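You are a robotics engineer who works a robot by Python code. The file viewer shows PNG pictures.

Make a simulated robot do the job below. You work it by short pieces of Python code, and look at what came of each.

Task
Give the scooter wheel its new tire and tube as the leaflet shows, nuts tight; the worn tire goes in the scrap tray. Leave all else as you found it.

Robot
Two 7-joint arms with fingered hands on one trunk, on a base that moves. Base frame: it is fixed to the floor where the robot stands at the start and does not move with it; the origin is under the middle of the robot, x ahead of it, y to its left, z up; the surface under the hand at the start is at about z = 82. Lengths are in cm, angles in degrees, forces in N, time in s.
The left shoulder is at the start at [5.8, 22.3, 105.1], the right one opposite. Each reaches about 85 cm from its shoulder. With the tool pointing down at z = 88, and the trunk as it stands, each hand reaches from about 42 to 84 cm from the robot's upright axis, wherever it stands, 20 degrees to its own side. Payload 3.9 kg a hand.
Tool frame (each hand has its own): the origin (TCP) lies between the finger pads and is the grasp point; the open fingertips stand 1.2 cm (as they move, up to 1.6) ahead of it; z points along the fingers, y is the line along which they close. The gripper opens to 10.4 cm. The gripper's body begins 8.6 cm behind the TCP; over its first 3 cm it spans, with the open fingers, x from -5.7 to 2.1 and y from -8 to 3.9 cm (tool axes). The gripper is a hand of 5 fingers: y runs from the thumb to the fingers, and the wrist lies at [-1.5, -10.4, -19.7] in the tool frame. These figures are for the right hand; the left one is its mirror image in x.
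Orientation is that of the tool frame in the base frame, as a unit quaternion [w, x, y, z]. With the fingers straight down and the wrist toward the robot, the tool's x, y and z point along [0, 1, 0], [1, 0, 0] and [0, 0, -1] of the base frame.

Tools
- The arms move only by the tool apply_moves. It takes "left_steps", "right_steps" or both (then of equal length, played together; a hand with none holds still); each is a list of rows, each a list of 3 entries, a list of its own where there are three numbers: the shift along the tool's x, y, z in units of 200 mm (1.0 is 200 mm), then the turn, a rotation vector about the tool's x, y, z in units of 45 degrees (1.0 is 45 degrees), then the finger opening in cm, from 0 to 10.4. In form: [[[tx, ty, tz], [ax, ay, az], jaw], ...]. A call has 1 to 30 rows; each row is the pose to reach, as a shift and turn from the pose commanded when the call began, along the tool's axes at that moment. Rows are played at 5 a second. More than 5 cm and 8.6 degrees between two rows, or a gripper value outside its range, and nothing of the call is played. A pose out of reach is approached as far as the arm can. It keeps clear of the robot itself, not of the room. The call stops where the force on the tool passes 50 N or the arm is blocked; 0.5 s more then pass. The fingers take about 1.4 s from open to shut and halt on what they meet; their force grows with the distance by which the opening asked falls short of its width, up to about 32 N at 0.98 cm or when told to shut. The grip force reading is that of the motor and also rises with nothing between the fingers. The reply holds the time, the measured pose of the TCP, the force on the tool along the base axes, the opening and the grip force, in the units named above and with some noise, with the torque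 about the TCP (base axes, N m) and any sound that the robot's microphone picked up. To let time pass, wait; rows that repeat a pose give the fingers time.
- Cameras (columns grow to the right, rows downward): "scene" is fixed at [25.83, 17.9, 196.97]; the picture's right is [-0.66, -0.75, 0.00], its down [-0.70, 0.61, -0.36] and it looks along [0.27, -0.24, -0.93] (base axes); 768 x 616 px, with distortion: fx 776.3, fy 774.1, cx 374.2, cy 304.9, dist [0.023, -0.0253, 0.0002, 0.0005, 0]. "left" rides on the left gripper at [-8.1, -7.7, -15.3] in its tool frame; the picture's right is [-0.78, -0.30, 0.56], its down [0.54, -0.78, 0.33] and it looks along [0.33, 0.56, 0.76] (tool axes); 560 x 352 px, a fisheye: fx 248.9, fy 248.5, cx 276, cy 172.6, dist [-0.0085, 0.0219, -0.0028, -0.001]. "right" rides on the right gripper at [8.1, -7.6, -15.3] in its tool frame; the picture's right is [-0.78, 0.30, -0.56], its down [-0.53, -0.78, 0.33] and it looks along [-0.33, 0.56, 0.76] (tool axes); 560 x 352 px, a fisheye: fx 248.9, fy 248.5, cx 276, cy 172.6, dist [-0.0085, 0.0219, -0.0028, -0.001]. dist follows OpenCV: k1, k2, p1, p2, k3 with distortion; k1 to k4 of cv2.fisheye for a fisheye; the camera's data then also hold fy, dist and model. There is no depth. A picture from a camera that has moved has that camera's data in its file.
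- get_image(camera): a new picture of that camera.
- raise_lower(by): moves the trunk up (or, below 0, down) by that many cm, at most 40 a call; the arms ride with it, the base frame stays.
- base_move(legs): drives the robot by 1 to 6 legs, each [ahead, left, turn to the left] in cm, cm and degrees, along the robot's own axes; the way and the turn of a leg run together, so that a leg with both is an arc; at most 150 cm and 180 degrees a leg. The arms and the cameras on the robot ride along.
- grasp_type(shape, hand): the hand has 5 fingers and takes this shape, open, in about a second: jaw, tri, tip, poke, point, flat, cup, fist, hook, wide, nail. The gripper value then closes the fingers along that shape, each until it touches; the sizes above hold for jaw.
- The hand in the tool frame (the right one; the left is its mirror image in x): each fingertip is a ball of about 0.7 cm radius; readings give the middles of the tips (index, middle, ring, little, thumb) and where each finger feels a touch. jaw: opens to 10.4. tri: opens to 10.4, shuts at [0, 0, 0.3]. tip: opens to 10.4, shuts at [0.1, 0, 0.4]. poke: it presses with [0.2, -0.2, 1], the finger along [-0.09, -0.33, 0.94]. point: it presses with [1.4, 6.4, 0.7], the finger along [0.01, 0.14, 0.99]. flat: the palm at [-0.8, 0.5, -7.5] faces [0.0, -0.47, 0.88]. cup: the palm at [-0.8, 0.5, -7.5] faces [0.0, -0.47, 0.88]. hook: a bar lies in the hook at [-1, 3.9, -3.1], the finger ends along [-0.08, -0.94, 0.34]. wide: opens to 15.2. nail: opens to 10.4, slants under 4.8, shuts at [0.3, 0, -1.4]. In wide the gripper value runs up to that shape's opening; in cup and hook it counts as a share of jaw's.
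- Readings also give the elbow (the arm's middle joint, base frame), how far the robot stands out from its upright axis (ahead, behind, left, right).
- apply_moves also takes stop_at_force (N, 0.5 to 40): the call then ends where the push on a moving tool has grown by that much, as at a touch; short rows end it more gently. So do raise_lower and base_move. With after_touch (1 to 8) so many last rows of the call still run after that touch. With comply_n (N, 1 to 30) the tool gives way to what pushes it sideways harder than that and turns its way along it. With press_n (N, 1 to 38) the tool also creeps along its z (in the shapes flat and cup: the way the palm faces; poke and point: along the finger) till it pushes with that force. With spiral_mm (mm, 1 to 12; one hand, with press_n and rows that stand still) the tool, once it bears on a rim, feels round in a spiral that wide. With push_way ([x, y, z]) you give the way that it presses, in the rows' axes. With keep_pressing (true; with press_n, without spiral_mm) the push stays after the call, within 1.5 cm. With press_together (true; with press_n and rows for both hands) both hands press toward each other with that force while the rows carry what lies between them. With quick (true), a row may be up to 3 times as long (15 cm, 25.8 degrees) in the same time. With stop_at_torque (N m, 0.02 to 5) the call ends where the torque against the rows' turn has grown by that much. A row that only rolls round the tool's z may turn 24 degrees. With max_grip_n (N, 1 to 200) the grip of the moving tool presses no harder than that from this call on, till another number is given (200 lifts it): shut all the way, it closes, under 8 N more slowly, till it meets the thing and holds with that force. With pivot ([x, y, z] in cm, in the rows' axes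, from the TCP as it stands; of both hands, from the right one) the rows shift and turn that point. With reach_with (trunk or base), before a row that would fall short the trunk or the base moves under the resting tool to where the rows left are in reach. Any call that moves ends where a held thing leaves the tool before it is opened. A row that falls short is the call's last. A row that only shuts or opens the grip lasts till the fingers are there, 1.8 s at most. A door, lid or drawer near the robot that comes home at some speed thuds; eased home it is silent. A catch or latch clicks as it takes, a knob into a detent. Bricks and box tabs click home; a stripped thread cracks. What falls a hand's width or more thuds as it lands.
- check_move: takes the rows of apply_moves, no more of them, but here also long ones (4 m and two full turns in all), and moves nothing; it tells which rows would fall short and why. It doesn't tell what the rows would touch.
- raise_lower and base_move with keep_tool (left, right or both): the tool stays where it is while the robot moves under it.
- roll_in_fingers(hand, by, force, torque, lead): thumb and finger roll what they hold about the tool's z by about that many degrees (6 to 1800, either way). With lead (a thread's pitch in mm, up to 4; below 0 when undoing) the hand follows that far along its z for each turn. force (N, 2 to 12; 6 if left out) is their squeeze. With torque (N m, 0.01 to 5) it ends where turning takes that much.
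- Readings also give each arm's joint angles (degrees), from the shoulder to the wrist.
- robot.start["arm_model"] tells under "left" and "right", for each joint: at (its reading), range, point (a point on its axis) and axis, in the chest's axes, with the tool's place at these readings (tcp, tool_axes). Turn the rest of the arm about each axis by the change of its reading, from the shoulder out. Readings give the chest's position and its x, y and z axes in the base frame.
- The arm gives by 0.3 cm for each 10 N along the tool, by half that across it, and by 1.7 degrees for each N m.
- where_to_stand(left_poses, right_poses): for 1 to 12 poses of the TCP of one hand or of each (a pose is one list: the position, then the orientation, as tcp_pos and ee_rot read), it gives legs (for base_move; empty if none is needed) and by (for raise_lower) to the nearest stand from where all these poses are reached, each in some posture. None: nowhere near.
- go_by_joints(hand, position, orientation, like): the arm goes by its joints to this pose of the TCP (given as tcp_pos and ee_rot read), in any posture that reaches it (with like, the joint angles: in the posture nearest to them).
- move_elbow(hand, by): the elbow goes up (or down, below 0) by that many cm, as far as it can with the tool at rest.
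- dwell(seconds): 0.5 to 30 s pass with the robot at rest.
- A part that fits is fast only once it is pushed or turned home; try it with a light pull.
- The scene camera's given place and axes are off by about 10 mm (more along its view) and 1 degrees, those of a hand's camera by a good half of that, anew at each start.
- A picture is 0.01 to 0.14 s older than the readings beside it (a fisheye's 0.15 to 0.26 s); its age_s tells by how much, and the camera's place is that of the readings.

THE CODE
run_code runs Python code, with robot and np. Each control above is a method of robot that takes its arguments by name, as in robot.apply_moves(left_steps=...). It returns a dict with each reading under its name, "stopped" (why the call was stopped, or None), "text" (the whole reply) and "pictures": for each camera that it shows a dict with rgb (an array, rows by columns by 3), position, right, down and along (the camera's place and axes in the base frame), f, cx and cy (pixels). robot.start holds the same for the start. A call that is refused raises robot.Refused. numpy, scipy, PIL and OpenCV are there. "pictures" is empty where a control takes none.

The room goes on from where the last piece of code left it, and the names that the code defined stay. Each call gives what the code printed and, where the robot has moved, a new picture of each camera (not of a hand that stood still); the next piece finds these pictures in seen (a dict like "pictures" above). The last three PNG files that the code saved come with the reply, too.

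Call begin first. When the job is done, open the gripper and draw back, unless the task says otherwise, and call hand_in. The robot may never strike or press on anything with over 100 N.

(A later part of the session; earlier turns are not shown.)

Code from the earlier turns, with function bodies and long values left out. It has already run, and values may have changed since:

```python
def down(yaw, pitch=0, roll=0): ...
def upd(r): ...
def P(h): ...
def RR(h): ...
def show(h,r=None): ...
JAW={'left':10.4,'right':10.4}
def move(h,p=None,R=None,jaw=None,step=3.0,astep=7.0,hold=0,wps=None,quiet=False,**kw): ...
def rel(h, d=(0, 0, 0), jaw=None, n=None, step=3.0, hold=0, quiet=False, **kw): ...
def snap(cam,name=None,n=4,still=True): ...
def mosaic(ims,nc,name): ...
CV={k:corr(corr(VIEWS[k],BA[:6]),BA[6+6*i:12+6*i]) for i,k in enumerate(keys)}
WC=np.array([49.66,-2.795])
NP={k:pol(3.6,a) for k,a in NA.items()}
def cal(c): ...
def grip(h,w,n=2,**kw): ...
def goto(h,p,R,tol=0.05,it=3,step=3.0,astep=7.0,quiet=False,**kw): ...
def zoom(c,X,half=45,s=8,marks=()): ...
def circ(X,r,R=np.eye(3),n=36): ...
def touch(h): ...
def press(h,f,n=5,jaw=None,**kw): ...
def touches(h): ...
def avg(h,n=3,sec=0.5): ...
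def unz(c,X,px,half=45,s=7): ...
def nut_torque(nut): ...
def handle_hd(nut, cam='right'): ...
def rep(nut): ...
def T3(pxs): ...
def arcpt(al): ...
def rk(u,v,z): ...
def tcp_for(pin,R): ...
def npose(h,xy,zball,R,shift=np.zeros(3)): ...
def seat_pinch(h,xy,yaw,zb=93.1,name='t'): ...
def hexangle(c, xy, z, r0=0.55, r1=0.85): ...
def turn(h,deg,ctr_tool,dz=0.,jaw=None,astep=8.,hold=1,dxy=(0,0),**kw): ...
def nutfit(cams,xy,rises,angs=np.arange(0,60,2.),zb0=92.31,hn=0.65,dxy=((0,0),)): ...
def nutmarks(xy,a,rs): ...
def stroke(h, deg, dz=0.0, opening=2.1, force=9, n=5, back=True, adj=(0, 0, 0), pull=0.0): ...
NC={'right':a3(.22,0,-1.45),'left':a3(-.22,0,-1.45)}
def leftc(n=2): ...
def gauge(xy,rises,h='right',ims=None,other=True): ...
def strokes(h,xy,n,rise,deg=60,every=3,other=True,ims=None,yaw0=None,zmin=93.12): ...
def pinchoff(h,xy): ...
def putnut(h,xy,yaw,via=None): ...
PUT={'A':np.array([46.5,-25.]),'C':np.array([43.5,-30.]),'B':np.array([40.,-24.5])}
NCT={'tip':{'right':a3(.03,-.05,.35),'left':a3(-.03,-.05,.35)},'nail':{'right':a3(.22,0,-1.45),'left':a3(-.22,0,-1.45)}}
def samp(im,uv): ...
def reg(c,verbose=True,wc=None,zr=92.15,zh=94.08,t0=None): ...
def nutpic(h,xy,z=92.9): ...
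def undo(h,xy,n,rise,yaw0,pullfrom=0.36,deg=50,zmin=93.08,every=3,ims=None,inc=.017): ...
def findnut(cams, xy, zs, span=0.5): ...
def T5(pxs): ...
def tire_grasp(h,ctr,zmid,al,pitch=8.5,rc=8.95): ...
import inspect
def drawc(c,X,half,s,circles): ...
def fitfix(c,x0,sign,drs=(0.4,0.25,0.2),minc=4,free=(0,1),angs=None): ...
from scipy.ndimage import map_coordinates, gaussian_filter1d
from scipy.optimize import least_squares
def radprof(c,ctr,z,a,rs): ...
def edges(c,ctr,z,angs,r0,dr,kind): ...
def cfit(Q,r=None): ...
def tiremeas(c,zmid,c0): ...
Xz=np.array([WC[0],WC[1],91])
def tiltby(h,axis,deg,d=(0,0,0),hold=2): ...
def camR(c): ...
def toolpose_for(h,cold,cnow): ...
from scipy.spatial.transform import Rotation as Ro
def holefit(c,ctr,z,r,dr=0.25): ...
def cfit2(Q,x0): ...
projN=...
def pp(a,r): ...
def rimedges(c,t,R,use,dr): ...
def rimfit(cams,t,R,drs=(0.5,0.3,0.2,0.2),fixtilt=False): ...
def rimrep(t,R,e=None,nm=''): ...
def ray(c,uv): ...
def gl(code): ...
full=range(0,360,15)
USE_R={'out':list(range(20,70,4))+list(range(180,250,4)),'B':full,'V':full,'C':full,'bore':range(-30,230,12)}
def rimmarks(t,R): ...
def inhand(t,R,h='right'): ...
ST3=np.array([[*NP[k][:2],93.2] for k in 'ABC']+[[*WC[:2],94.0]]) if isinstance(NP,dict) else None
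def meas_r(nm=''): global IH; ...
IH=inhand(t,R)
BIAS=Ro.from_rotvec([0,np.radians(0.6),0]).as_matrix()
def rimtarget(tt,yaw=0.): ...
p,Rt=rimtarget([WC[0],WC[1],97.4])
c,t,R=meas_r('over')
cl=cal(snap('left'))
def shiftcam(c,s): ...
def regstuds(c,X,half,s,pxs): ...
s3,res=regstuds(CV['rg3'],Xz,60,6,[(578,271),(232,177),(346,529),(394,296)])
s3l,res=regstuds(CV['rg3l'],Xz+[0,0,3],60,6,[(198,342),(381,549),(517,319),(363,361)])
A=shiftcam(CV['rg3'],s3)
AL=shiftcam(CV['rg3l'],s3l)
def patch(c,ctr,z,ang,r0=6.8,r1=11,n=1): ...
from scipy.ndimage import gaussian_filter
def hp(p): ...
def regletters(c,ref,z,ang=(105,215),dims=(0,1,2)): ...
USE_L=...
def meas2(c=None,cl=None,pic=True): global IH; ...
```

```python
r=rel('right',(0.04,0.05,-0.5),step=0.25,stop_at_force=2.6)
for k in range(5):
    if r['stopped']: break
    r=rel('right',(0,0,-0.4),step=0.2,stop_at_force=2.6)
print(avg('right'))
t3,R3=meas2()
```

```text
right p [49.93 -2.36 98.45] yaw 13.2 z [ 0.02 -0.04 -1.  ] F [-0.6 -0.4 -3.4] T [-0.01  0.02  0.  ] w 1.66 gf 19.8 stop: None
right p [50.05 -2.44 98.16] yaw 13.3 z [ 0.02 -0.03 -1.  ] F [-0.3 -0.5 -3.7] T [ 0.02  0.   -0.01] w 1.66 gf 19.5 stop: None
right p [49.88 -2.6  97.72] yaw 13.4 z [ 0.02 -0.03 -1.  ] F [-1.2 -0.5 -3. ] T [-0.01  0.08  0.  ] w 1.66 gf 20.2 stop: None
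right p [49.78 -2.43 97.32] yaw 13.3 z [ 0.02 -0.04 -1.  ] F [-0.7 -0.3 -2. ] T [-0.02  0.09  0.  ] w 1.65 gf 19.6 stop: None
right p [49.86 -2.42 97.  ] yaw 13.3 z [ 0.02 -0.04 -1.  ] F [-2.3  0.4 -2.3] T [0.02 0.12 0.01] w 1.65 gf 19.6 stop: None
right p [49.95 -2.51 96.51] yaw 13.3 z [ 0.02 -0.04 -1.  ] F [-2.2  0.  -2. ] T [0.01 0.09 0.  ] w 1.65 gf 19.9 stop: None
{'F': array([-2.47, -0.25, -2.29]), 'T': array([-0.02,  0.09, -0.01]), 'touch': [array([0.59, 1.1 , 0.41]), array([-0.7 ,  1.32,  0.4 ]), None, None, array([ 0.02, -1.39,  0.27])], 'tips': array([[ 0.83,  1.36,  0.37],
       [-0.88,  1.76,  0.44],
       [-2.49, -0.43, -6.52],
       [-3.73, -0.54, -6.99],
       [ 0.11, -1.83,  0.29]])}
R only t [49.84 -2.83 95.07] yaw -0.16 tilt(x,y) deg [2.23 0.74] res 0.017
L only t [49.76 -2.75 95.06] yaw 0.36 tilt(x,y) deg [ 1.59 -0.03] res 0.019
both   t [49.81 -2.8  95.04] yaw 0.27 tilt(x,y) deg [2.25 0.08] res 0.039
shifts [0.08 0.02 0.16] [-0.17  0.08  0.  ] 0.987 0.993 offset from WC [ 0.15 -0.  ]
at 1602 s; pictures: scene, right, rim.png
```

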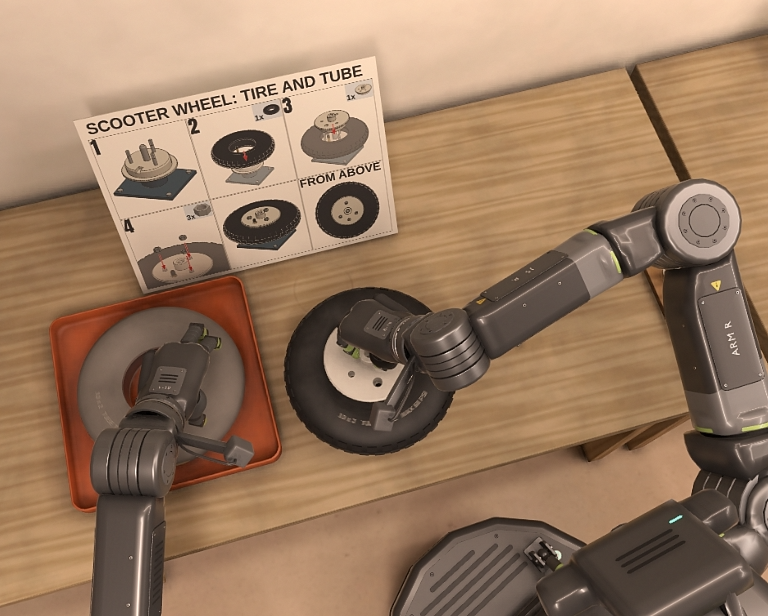

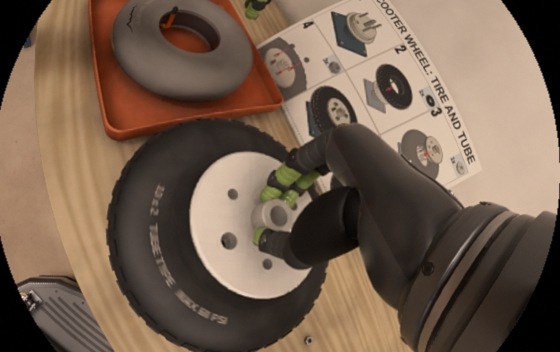

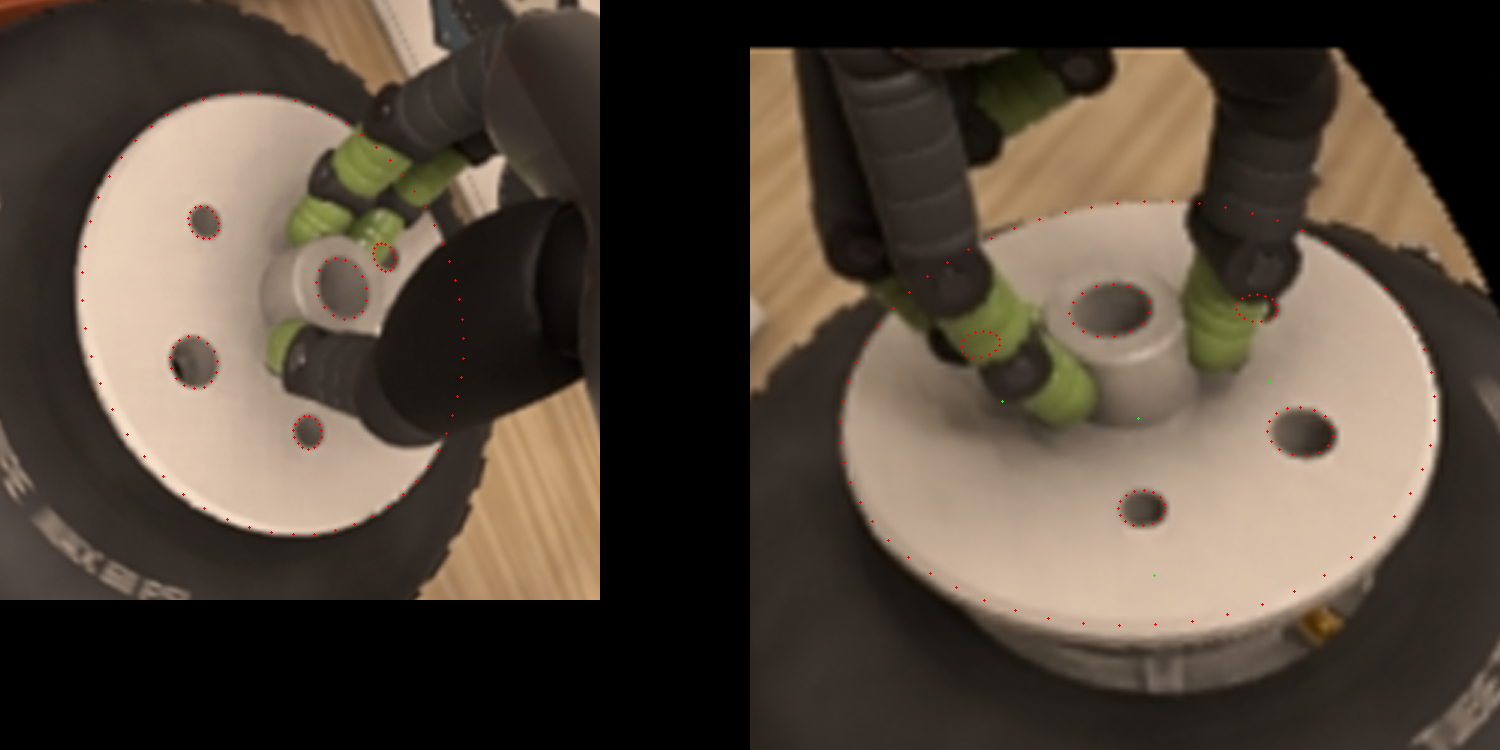

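```python
r=rel('right',(-0.25,0,-0.1),hold=2)
for k in range(9):
    a=avg('right'); F=a['F']
    d=np.clip(F[:2]*0.05,-0.1,0.1)*(np.abs(F[:2])>0.7)
    r=rel('right',(d[0],d[1],-0.4),step=0.2,stop_at_force=3.5)
    if r['stopped'] or P('right')[2]<93.5: break
print(avg('right'))
t3,R3=meas2()
```

```text
right p [49.64 -2.45 96.39] yaw 13.5 z [ 0.02 -0.04 -1.  ] F [ 0.4  0.1 -3.5] T [ 0.01 -0.02 -0.01] w 1.65 gf 19.9 stop: None
right p [49.59 -2.47 96.11] yaw 13.3 z [ 0.02 -0.04 -1.  ] F [ 0.  -0.2 -2.2] T [0.02 0.   0.02] w 1.65 gf 19.9 stop: None
right p [49.61 -2.45 95.65] yaw 13.4 z [ 0.02 -0.03 -1.  ] F [ 0.9 -0.3 -3.4] T [-0.01  0.01 -0.04] w 1.69 gf 20.2 stop: None
right p [49.54 -2.68 95.27] yaw 13.3 z [ 0.02 -0.04 -1.  ] F [ 0.5 -1.8 -2.2] T [ 0.06 -0.01  0.  ] w 1.7 gf 19.9 stop: None
right p [49.62 -2.68 95.1 ] yaw 13.3 z [ 0.02 -0.04 -1.  ] F [-0.8 -2.3  0.2] T [ 0.02 -0.03  0.02] w 1.71 gf 19.4 stop: stopped in row 3 (right hand): the force on the tool changed by as much as was asked; the commanded pose now lies on the row's line, as far along as the tool got
{'F': array([-0.68, -3.19,  0.03]), 'T': array([0.04, 0.02, 0.05]), 'touch': [array([0.63, 0.98, 0.4 ]), array([-0.83,  1.31,  0.38]), None, None, array([-0.14, -1.36,  0.3 ])], 'tips': array([[ 0.91,  1.44,  0.38],
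       [-1.  ,  1.75,  0.4 ],
       [-2.49, -0.43, -6.52],
       [-3.73, -0.54, -6.99],
       [ 0.04, -1.77,  0.3 ]])}
R only t [49.66 -2.94 93.6 ] yaw 0.68 tilt(x,y) deg [ 1.22 -4.19] res 0.016
L only t [49.6  -2.81 93.76] yaw 1.08 tilt(x,y) deg [ 0.19 -4.47] res 0.019
both   t [49.62 -2.92 93.66] yaw 0.90 tilt(x,y) deg [ 0.66 -4.29] res 0.021
shifts [ 0.01 -0.01 -0.04] [-0.09  0.22  0.  ] 0.979 0.995 offset from WC [-0.04 -0.12]
at 1615 s; pictures: scene, right, rim.png
```

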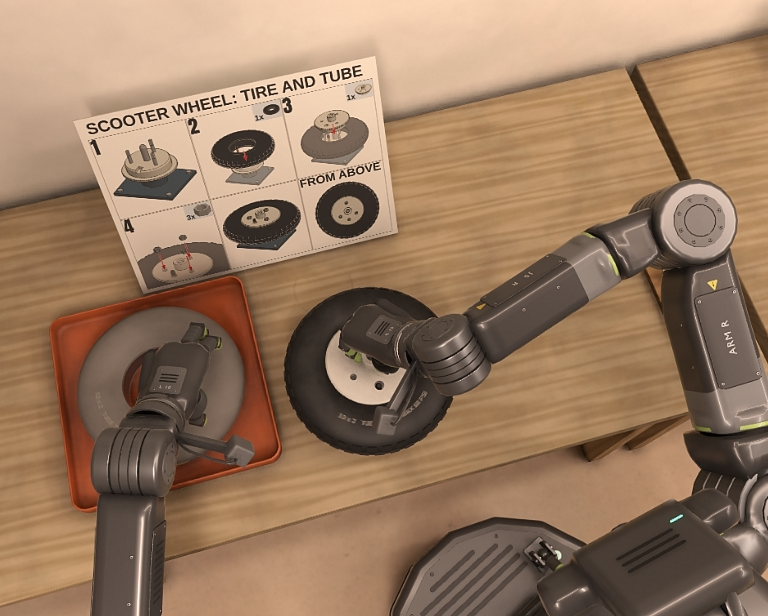

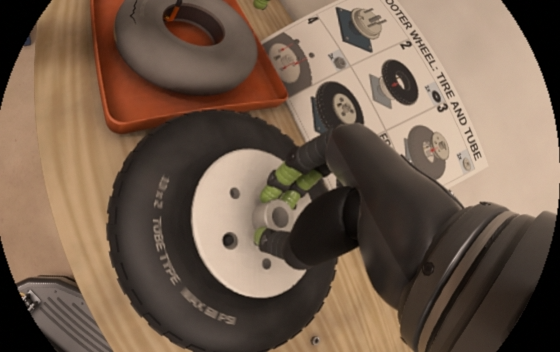

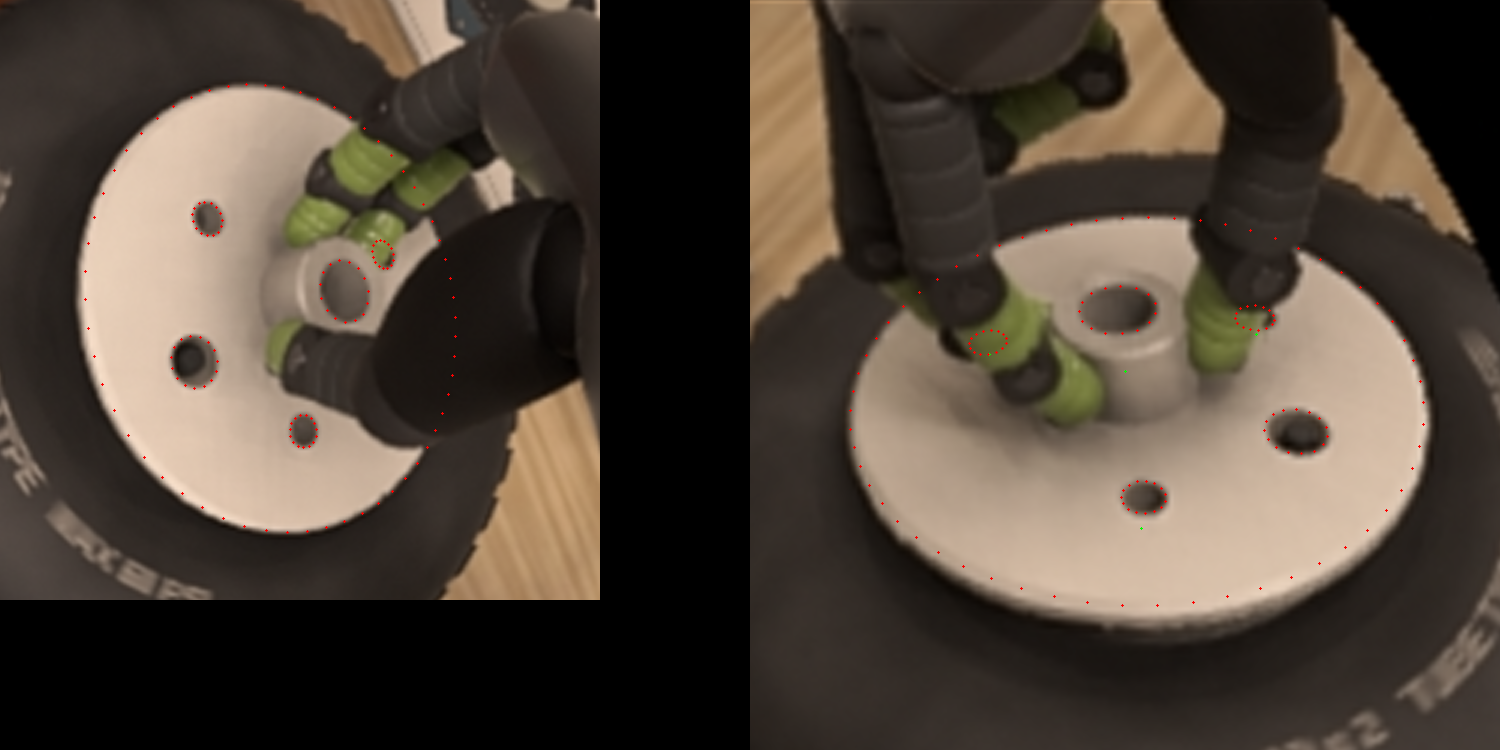

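```python
def rot_about(h,axis,deg,ctr,d=(0,0,0),n=3,hold=2,**kw):
    R=RR(h); p=P(h); rows=[]
    for i in range(1,n+1):
        Rw=Ro.from_rotvec(np.array(axis,float)/np.linalg.norm(axis)*np.radians(deg)*i/n)
        dp=Rw.apply(p-np.array(ctr))-(p-np.array(ctr))+np.array(d,float)*i/n
        rows.append([list(R.T@dp/20),list(R.T@Rw.as_rotvec(degrees=True)/45),JAW[h]])
    rows+=[rows[-1]]*hold
    r=robot.apply_moves(**{h+'_steps':rows},**kw); upd(r); return r
r=rot_about('right',(1,0,0),-3.5,(WC[0],WC[1],92.6),d=(0,-0.05,0.35)); show('right')
print(avg('right'))
t3,R3=meas2()
```

```text
right p [49.73 -2.47 95.26] yaw 13.4 z [ 0.02 -0.1  -0.99] F [-2.1 -4.2  1.1] T [0.02 0.07 0.03] w 1.71 gf 20.5 stop: None
{'F': array([-1.2 , -3.65, -0.03]), 'T': array([0.02, 0.04, 0.01]), 'touch': [array([0.6 , 0.99, 0.42]), array([-0.8 ,  1.32,  0.39]), None, None, array([-0.12, -1.4 ,  0.3 ])], 'tips': array([[ 0.91,  1.44,  0.38],
       [-1.  ,  1.75,  0.4 ],
       [-2.49, -0.43, -6.52],
       [-3.73, -0.54, -6.99],
       [-0.01, -1.85,  0.26]])}
R only t [49.68 -2.82 93.89] yaw 0.57 tilt(x,y) deg [ 1.43 -0.74] res 0.018
L only t [49.62 -2.72 94.02] yaw 0.89 tilt(x,y) deg [ 0.27 -0.88] res 0.019
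both   t [49.64 -2.78 93.96] yaw 0.83 tilt(x,y) deg [ 0.74 -0.73] res 0.020
shifts [ 0.15 -0.07  0.1 ] [-0.09  0.22  0.  ] 0.978 0.993 offset from WC [-0.02  0.01]
at 1617 s; pictures: scene, right, rim.png
```

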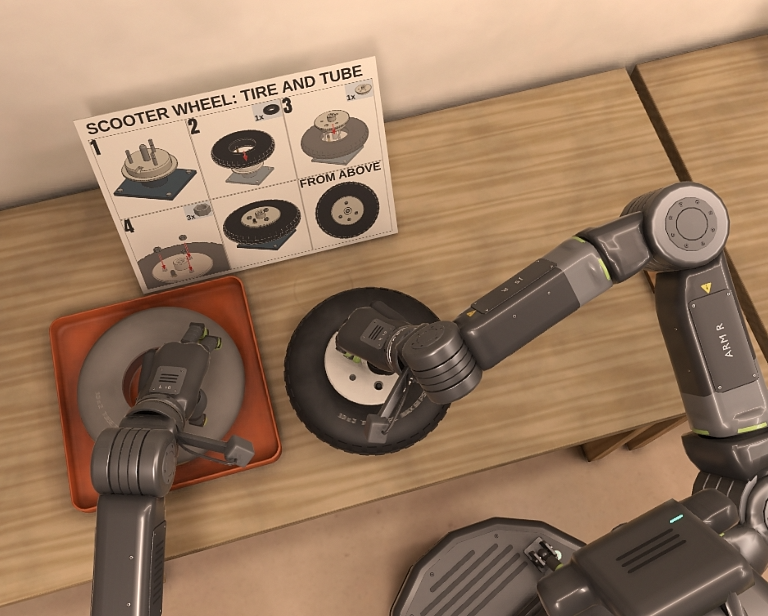

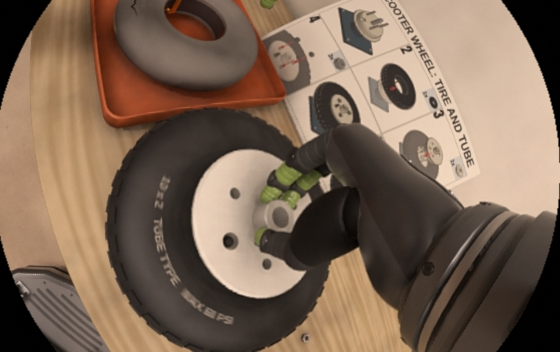

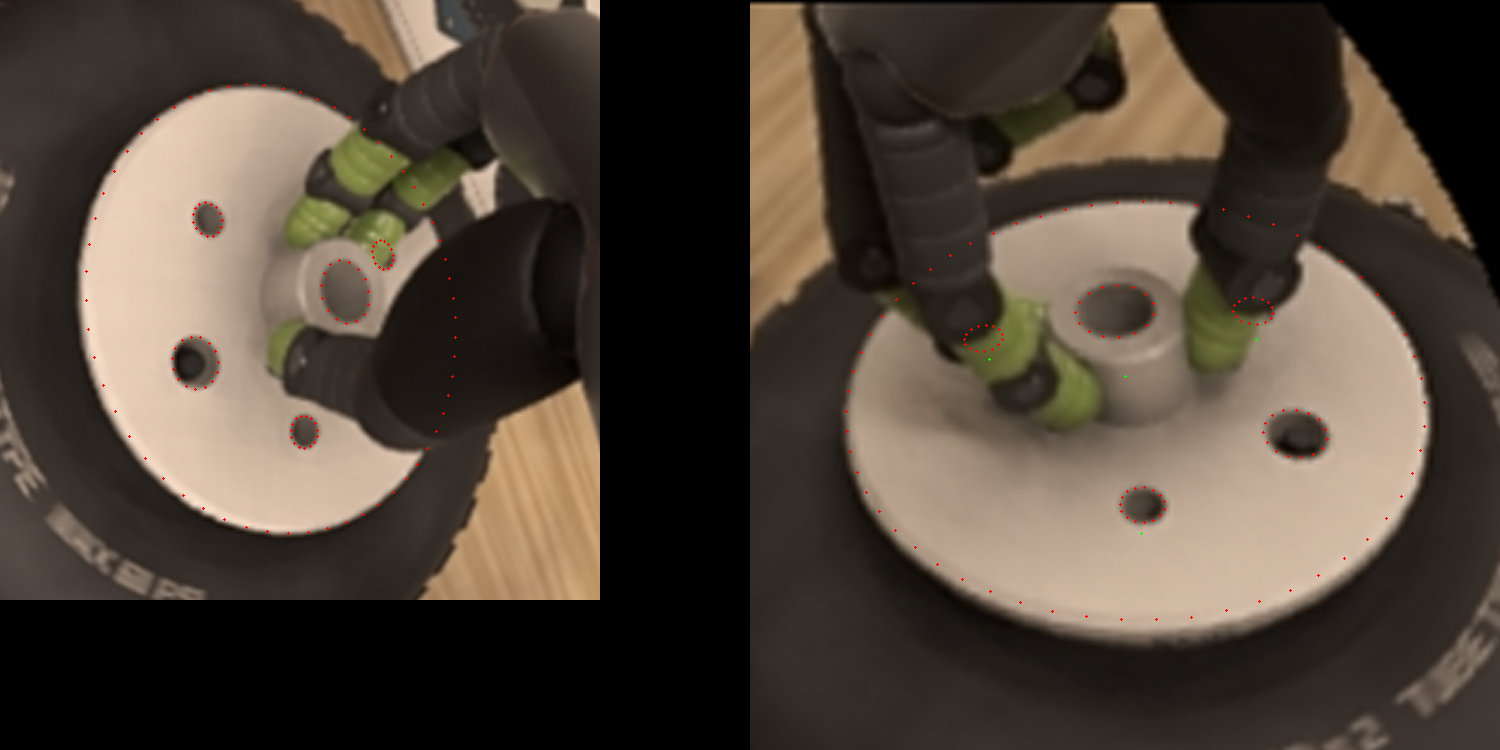

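```python
for k in range(5):
    a=avg('right'); F=a['F']; print(P('right'),F,a['T'])
    d=np.clip(F[:2]*0.05,-0.18,0.18)*(np.abs(F[:2])>0.5)
    dz=-0.15 if F[2]<-1 else (0 if F[2]<1.5 else 0.05)
    r=rel('right',(d[0],d[1],dz),hold=1,quiet=True)
print(avg('right'))
t3,R3=meas2()
```

```text
[49.76 -2.45 95.26] [-1.33 -3.02  0.02] [ 0.03 -0.01  0.  ]
[49.59 -2.43 95.38] [-0.03  1.6  -2.66] [ 0.05 -0.01 -0.01]
[49.56 -2.48 95.26] [-0.29  2.67 -1.57] [ 0.02  0.01 -0.01]
[49.73 -2.43 95.05] [ 0.04  1.42 -2.02] [ 0.02  0.02 -0.05]
[49.69 -2.42 95.  ] [-0.48  0.46 -3.17] [0.02 0.02 0.  ]
{'F': array([-0.09,  0.17, -3.26]), 'T': array([ 0.03,  0.01, -0.01]), 'touch': [array([0.61, 1.04, 0.43]), array([-0.82,  1.31,  0.4 ]), None, None, array([-0.17, -1.43,  0.32])], 'tips': array([[ 0.89,  1.47,  0.45],
       [-0.99,  1.7 ,  0.36],
       [-2.49, -0.43, -6.52],
       [-3.73, -0.54, -6.99],
       [-0.03, -1.8 ,  0.27]])}
R only t [49.66 -2.76 93.31] yaw 1.18 tilt(x,y) deg [1.7 2.5] res 0.020
L only t [49.6  -2.7  93.37] yaw 1.72 tilt(x,y) deg [0.54 2.23] res 0.021
both   t [49.62 -2.73 93.34] yaw 1.49 tilt(x,y) deg [1.31 2.33] res 0.021
shifts [ 0.03 -0.05  0.11] [-0.2   0.07  0.  ] 0.975 0.989 offset from WC [-0.03  0.06]
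at 1631 s; pictures: scene, right, rim.png
```

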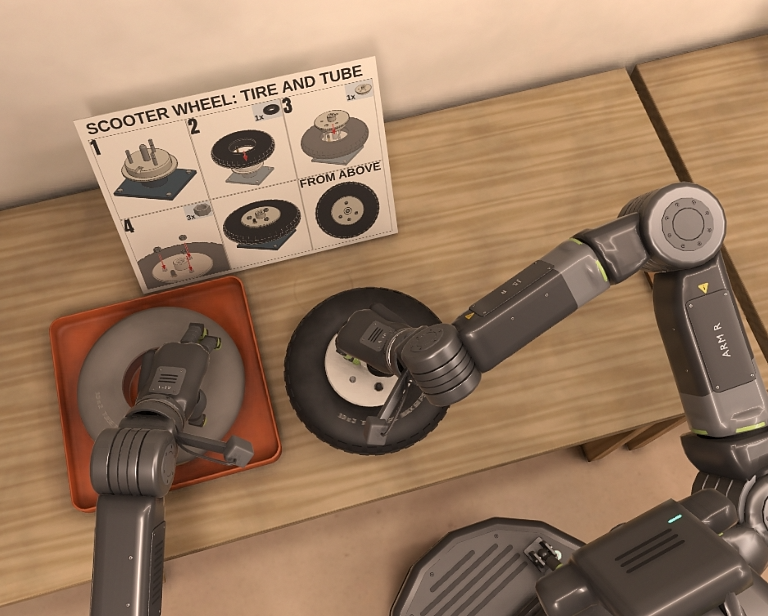

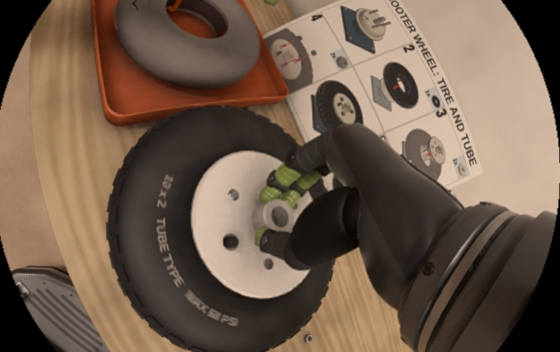

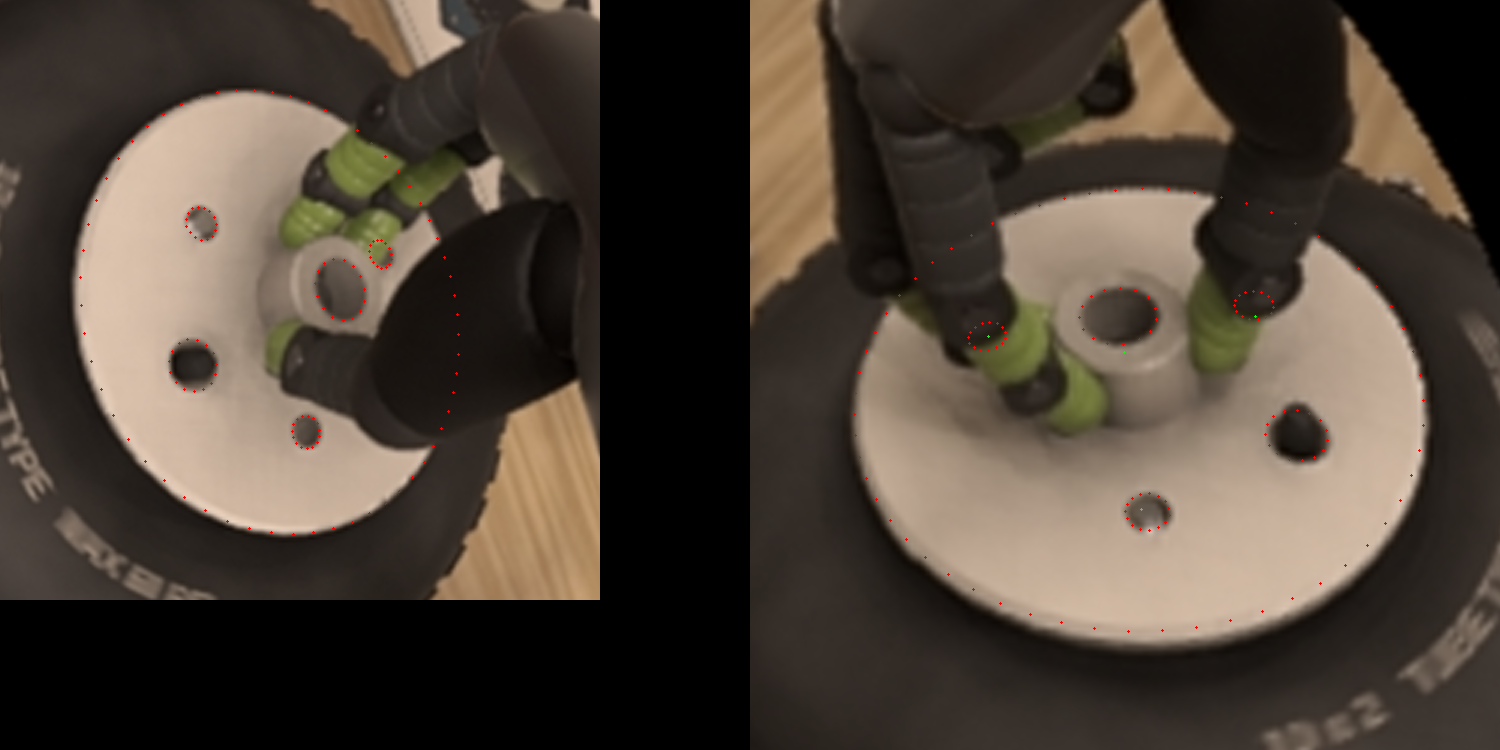

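```python
r=rot_about('right',(1,0,0),1.5,(WC[0],WC[1],92.6),d=(0,0,-0.2),hold=1)
for k in range(9):
    a=avg('right'); F=a['F']; print(P('right'),F,a['T'])
    if F[2]>2.5: break
    d=np.clip(F[:2]*0.04,-0.12,0.12)*(np.abs(F[:2])>0.7)
    r=rel('right',(d[0],d[1],-0.2),hold=1,quiet=True)
t3,R3=meas2()
```

```text
[49.53 -2.34 94.63] [ 0.81  2.24 -1.56] [0.03 0.   0.  ]
[49.72 -2.35 94.44] [-0.32  0.74 -2.79] [ 0.03 -0.   -0.  ]
[49.63 -2.38 94.2 ] [-1.35  1.03 -2.3 ] [0.02 0.   0.  ]
[49.75 -2.23 94.19] [ 0.9  -2.43 -2.29] [ 0.02 -0.03 -0.04]
[49.6  -2.48 93.86] [ 0.1  -2.33 -1.01] [ 0.02 -0.05 -0.04]
[49.59 -2.21 93.77] [-1.04 -2.01  3.4 ] [ 0.   -0.   -0.02]
R only t [49.61 -2.78 92.39] yaw 1.78 tilt(x,y) deg [ 0.93 -0.94] res 0.020
L only t [49.59 -2.77 92.35] yaw 2.03 tilt(x,y) deg [ 0.14 -0.51] res 0.022
both   t [49.61 -2.77 92.37] yaw 1.87 tilt(x,y) deg [ 0.48 -0.75] res 0.033
shifts [ 0.08 -0.08  0.2 ] [-0.19  0.07  0.  ] 0.966 0.989 offset from WC [-0.05  0.02]
at 1644 s; pictures: scene, right, rim.png
```

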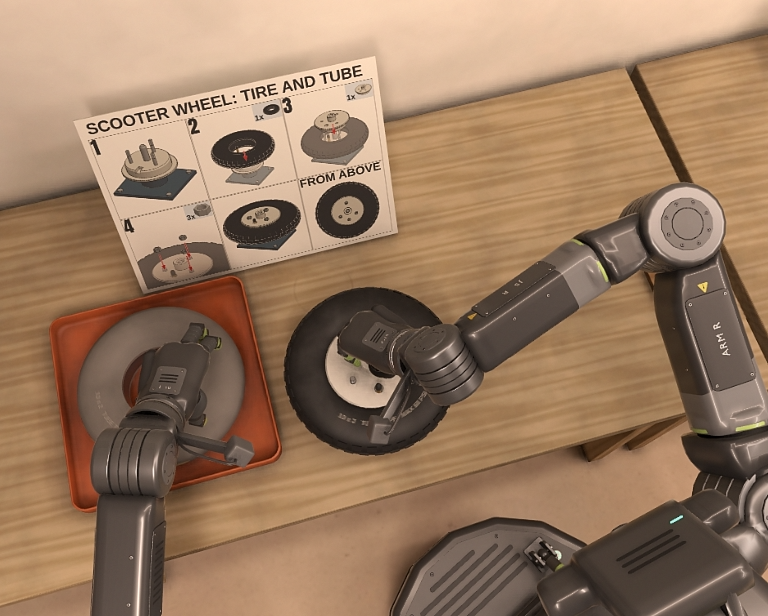

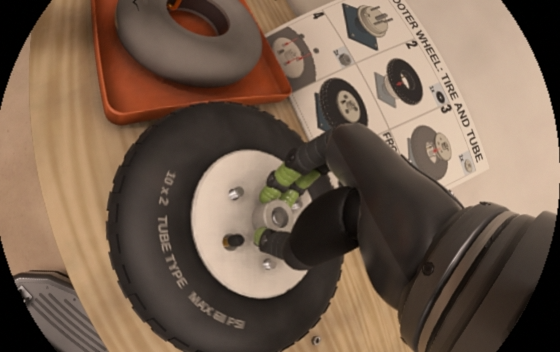

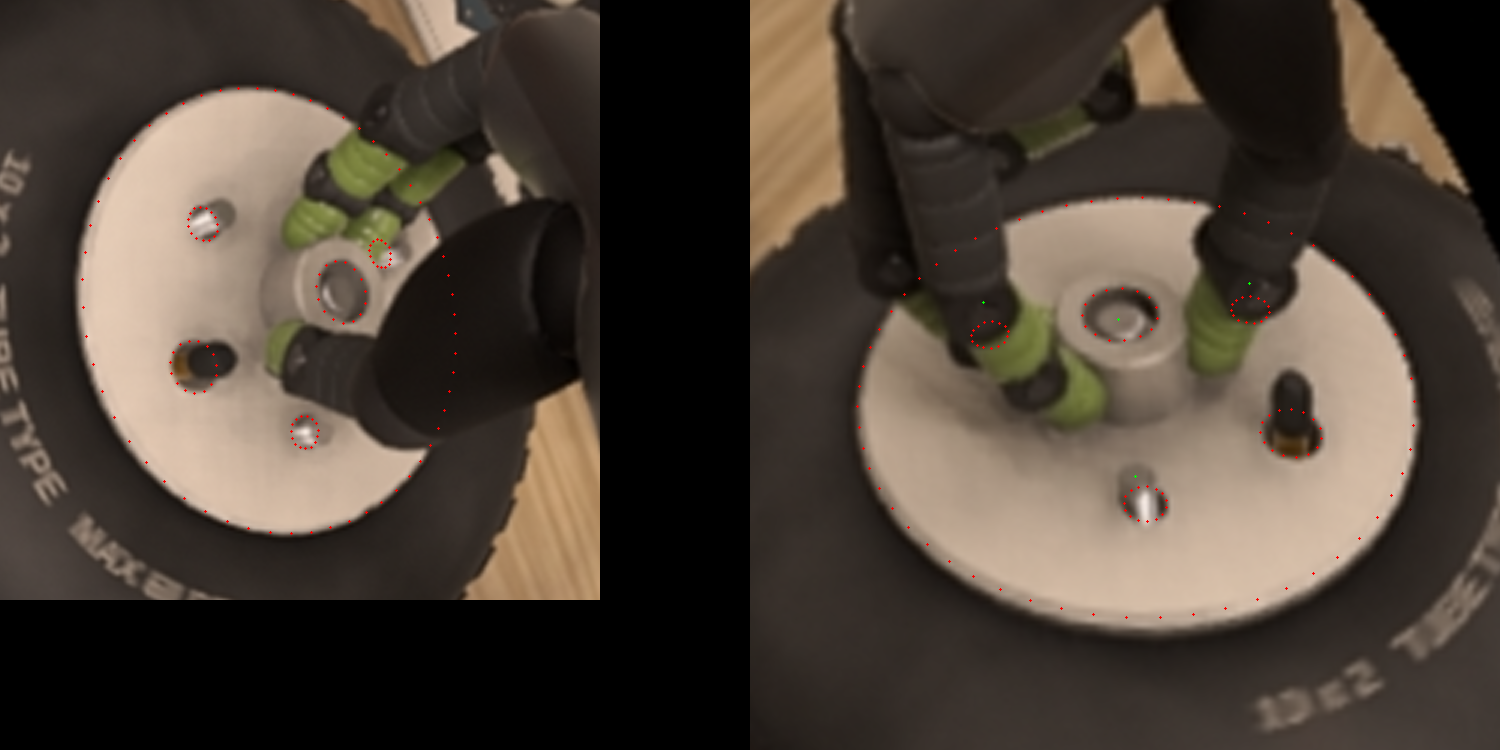

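```python
r=grip('right',3.7,4); show('right'); print(touches('right'))
r=rel('right',(0,0,2.4),step=0.4,stop_at_force=2.6); print(touches('right'))
assert not r['stopped']
r=rel('right',(0,0,4),step=1.5)
c=cal(snap('right'))
for k in ['c0','c1','c2','c3','c4','c5','c6','c7','c8','c9','c10']: print(k,CV[k]['cam'],CV[k]['position'])
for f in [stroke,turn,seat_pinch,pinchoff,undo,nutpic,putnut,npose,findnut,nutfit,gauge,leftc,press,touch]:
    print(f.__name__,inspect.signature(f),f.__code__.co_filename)
print(NC,NCT,PUT)
```

```text
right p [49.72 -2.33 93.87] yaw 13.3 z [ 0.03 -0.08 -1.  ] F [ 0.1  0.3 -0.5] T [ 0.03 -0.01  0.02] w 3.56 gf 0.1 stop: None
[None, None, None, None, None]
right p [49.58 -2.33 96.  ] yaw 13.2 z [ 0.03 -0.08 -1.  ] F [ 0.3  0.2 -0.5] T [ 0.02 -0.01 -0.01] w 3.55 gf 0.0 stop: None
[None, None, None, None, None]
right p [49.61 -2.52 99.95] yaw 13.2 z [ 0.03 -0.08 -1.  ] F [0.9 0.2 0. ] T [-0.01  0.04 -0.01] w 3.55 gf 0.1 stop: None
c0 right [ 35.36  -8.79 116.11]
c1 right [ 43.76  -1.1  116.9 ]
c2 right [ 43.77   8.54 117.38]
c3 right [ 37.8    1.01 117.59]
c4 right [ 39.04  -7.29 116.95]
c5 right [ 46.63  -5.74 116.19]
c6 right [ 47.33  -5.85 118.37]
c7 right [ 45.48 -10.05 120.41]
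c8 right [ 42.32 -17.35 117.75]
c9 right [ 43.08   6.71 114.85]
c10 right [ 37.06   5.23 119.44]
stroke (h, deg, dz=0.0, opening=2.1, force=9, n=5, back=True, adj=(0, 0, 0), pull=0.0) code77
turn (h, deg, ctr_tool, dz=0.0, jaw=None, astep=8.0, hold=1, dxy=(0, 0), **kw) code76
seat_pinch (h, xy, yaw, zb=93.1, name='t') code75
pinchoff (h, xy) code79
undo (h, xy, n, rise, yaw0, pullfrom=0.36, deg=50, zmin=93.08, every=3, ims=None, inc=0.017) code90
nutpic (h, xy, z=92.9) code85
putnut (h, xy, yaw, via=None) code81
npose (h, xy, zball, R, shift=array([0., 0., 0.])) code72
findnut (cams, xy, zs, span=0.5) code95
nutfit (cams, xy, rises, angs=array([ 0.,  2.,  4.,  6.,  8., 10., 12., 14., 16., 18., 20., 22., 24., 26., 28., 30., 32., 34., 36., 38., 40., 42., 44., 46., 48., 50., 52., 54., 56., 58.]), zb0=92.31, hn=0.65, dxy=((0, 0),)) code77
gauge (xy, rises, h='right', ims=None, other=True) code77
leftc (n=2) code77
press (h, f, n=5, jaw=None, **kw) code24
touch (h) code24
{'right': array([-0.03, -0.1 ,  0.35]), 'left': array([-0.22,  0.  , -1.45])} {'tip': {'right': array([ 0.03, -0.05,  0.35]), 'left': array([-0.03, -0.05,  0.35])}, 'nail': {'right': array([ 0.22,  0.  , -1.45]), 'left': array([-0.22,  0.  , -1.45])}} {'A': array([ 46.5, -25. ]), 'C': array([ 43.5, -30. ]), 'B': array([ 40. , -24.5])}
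at 1649 s; pictures: scene, right
```

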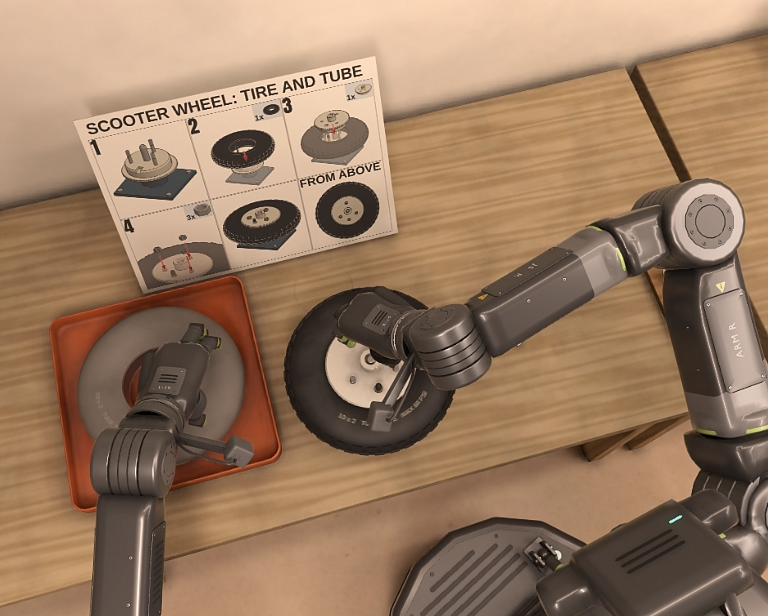

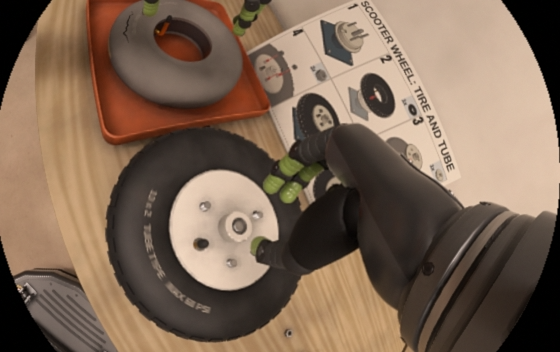

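```python
p,R=toolpose_for('right',CV['c0'],c)
r=move('right',p,R); r=goto('right',p,R)
c1=cal(snap('right'))
Xw=np.array([WC[0],WC[1],92.8])
mosaic([zoom(CV['c0'],Xw,65,5),zoom(c1,Xw,65,5)],2,'cmp.png')
import linecache
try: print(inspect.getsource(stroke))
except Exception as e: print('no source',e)
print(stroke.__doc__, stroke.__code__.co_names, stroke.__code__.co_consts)
print(reg(c1).get('shift') if isinstance(reg(c1,verbose=False),dict) else '')
```

```text
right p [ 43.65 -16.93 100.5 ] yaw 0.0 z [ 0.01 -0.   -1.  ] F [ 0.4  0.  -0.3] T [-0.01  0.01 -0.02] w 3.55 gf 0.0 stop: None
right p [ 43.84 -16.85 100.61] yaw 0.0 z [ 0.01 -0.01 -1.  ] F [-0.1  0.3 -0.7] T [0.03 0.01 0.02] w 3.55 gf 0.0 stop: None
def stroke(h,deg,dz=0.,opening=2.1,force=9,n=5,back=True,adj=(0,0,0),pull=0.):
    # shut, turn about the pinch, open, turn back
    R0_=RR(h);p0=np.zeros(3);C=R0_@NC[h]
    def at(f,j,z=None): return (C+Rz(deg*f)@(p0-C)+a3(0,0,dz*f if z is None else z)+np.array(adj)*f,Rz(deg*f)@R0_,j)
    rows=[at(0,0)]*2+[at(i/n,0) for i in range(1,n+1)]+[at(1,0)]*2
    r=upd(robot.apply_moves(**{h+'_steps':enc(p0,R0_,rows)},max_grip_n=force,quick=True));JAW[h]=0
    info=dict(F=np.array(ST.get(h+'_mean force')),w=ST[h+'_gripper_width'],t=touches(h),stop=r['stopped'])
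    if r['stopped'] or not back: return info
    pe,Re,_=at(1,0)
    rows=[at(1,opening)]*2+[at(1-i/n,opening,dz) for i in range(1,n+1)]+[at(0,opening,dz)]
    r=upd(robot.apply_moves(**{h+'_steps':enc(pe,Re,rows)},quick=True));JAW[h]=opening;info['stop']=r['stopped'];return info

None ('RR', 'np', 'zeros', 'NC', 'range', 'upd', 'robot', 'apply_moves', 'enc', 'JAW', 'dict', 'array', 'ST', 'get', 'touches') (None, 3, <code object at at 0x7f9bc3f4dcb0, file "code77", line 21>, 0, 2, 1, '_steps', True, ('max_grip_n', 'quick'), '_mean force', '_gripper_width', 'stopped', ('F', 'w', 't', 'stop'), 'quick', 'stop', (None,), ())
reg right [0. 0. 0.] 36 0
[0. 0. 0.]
at 1655 s; pictures: scene, right, cmp.png
```

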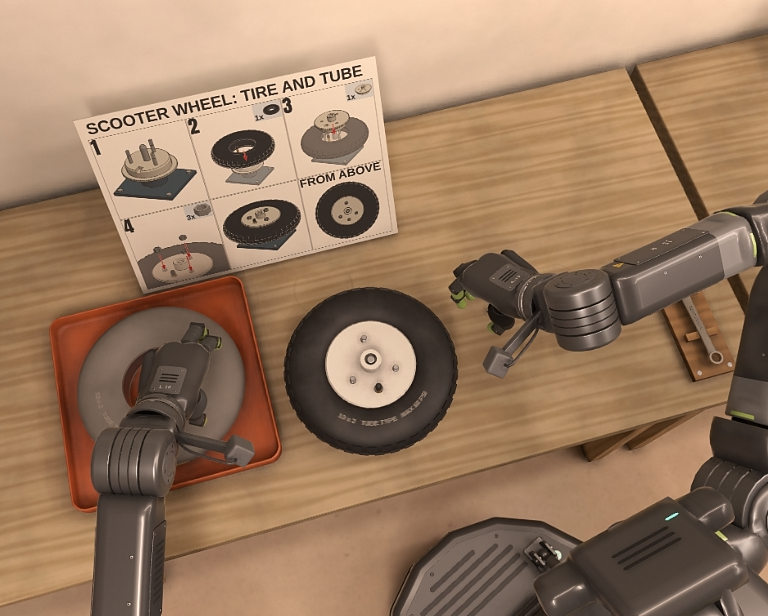

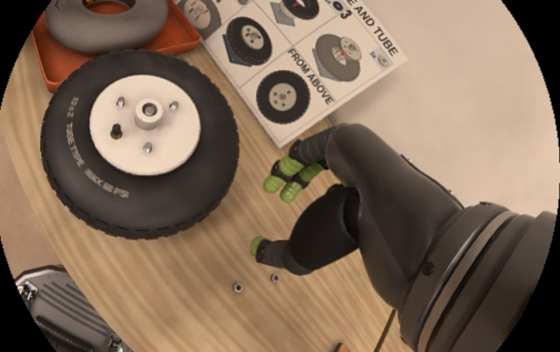

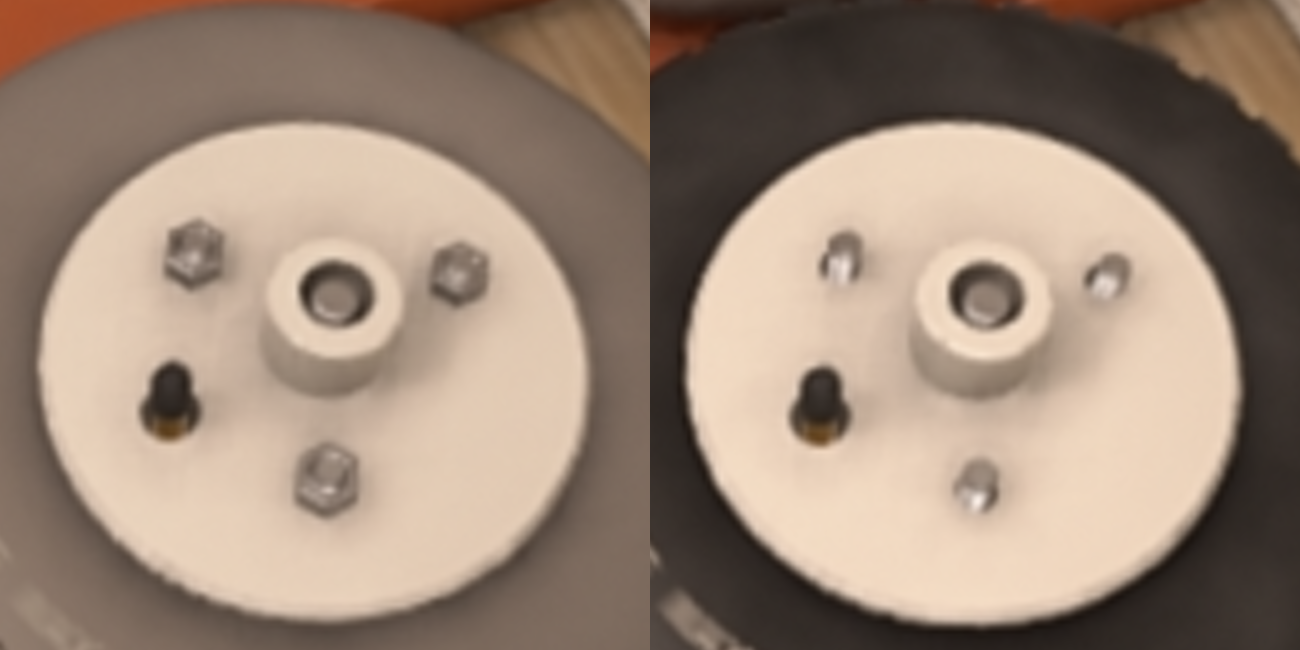

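```python
src=inspect.getsource(reg).replace("if sgn<0: ok&=(gb>0.33*ga)","if sgn<0: ok&=(gb<0.6*ga)").replace("ok=(ga>105)&(samp(gr,a)<-.02)&(samp(gr,b)<-.0)&(ga-gb>18)","ok=(ga>105)&(samp(gr,a)<-.02)&(samp(gr,b)<.02)&(ga-gb>18)")
exec(src)
SV=[reg(c1),reg(c),reg(cal(snap('left')))]
for p,yaw in [((56,-12,99),0),((52,-6,99),60),((52,-9,99),-30)]:
    r=move('right',np.array(p,float),down(yaw),quiet=True,hold=2); SV.append(reg(cal(snap('right'))))
tl=[]
for k in 'ABC':
    for c_ in SV:
        tl.append(zoom(c_,np.r_[NP[k][:2],92.9],12,10,marks=[(circ(np.r_[NP[k][:2],93.2],.3,n=12),(255,0,0)),(circ(np.r_[NP[k][:2],92.3],.47,n=12),(0,255,0))]))
mosaic(tl,6,'st.png')
```

```text
reg right [ 0.23  0.03 -0.23] 36 96
reg right [ 0.22 -0.07 -0.09] 36 89
reg left [-0.2  -0.07 -0.36] 35 96
reg right [ 0.02 -0.09 -0.11] 36 96
reg right [ 0.07  0.06 -0.11] 36 89
reg right [-0.03 -0.02  0.06] 36 96
at 1662 s; pictures: scene, right, st.png
```

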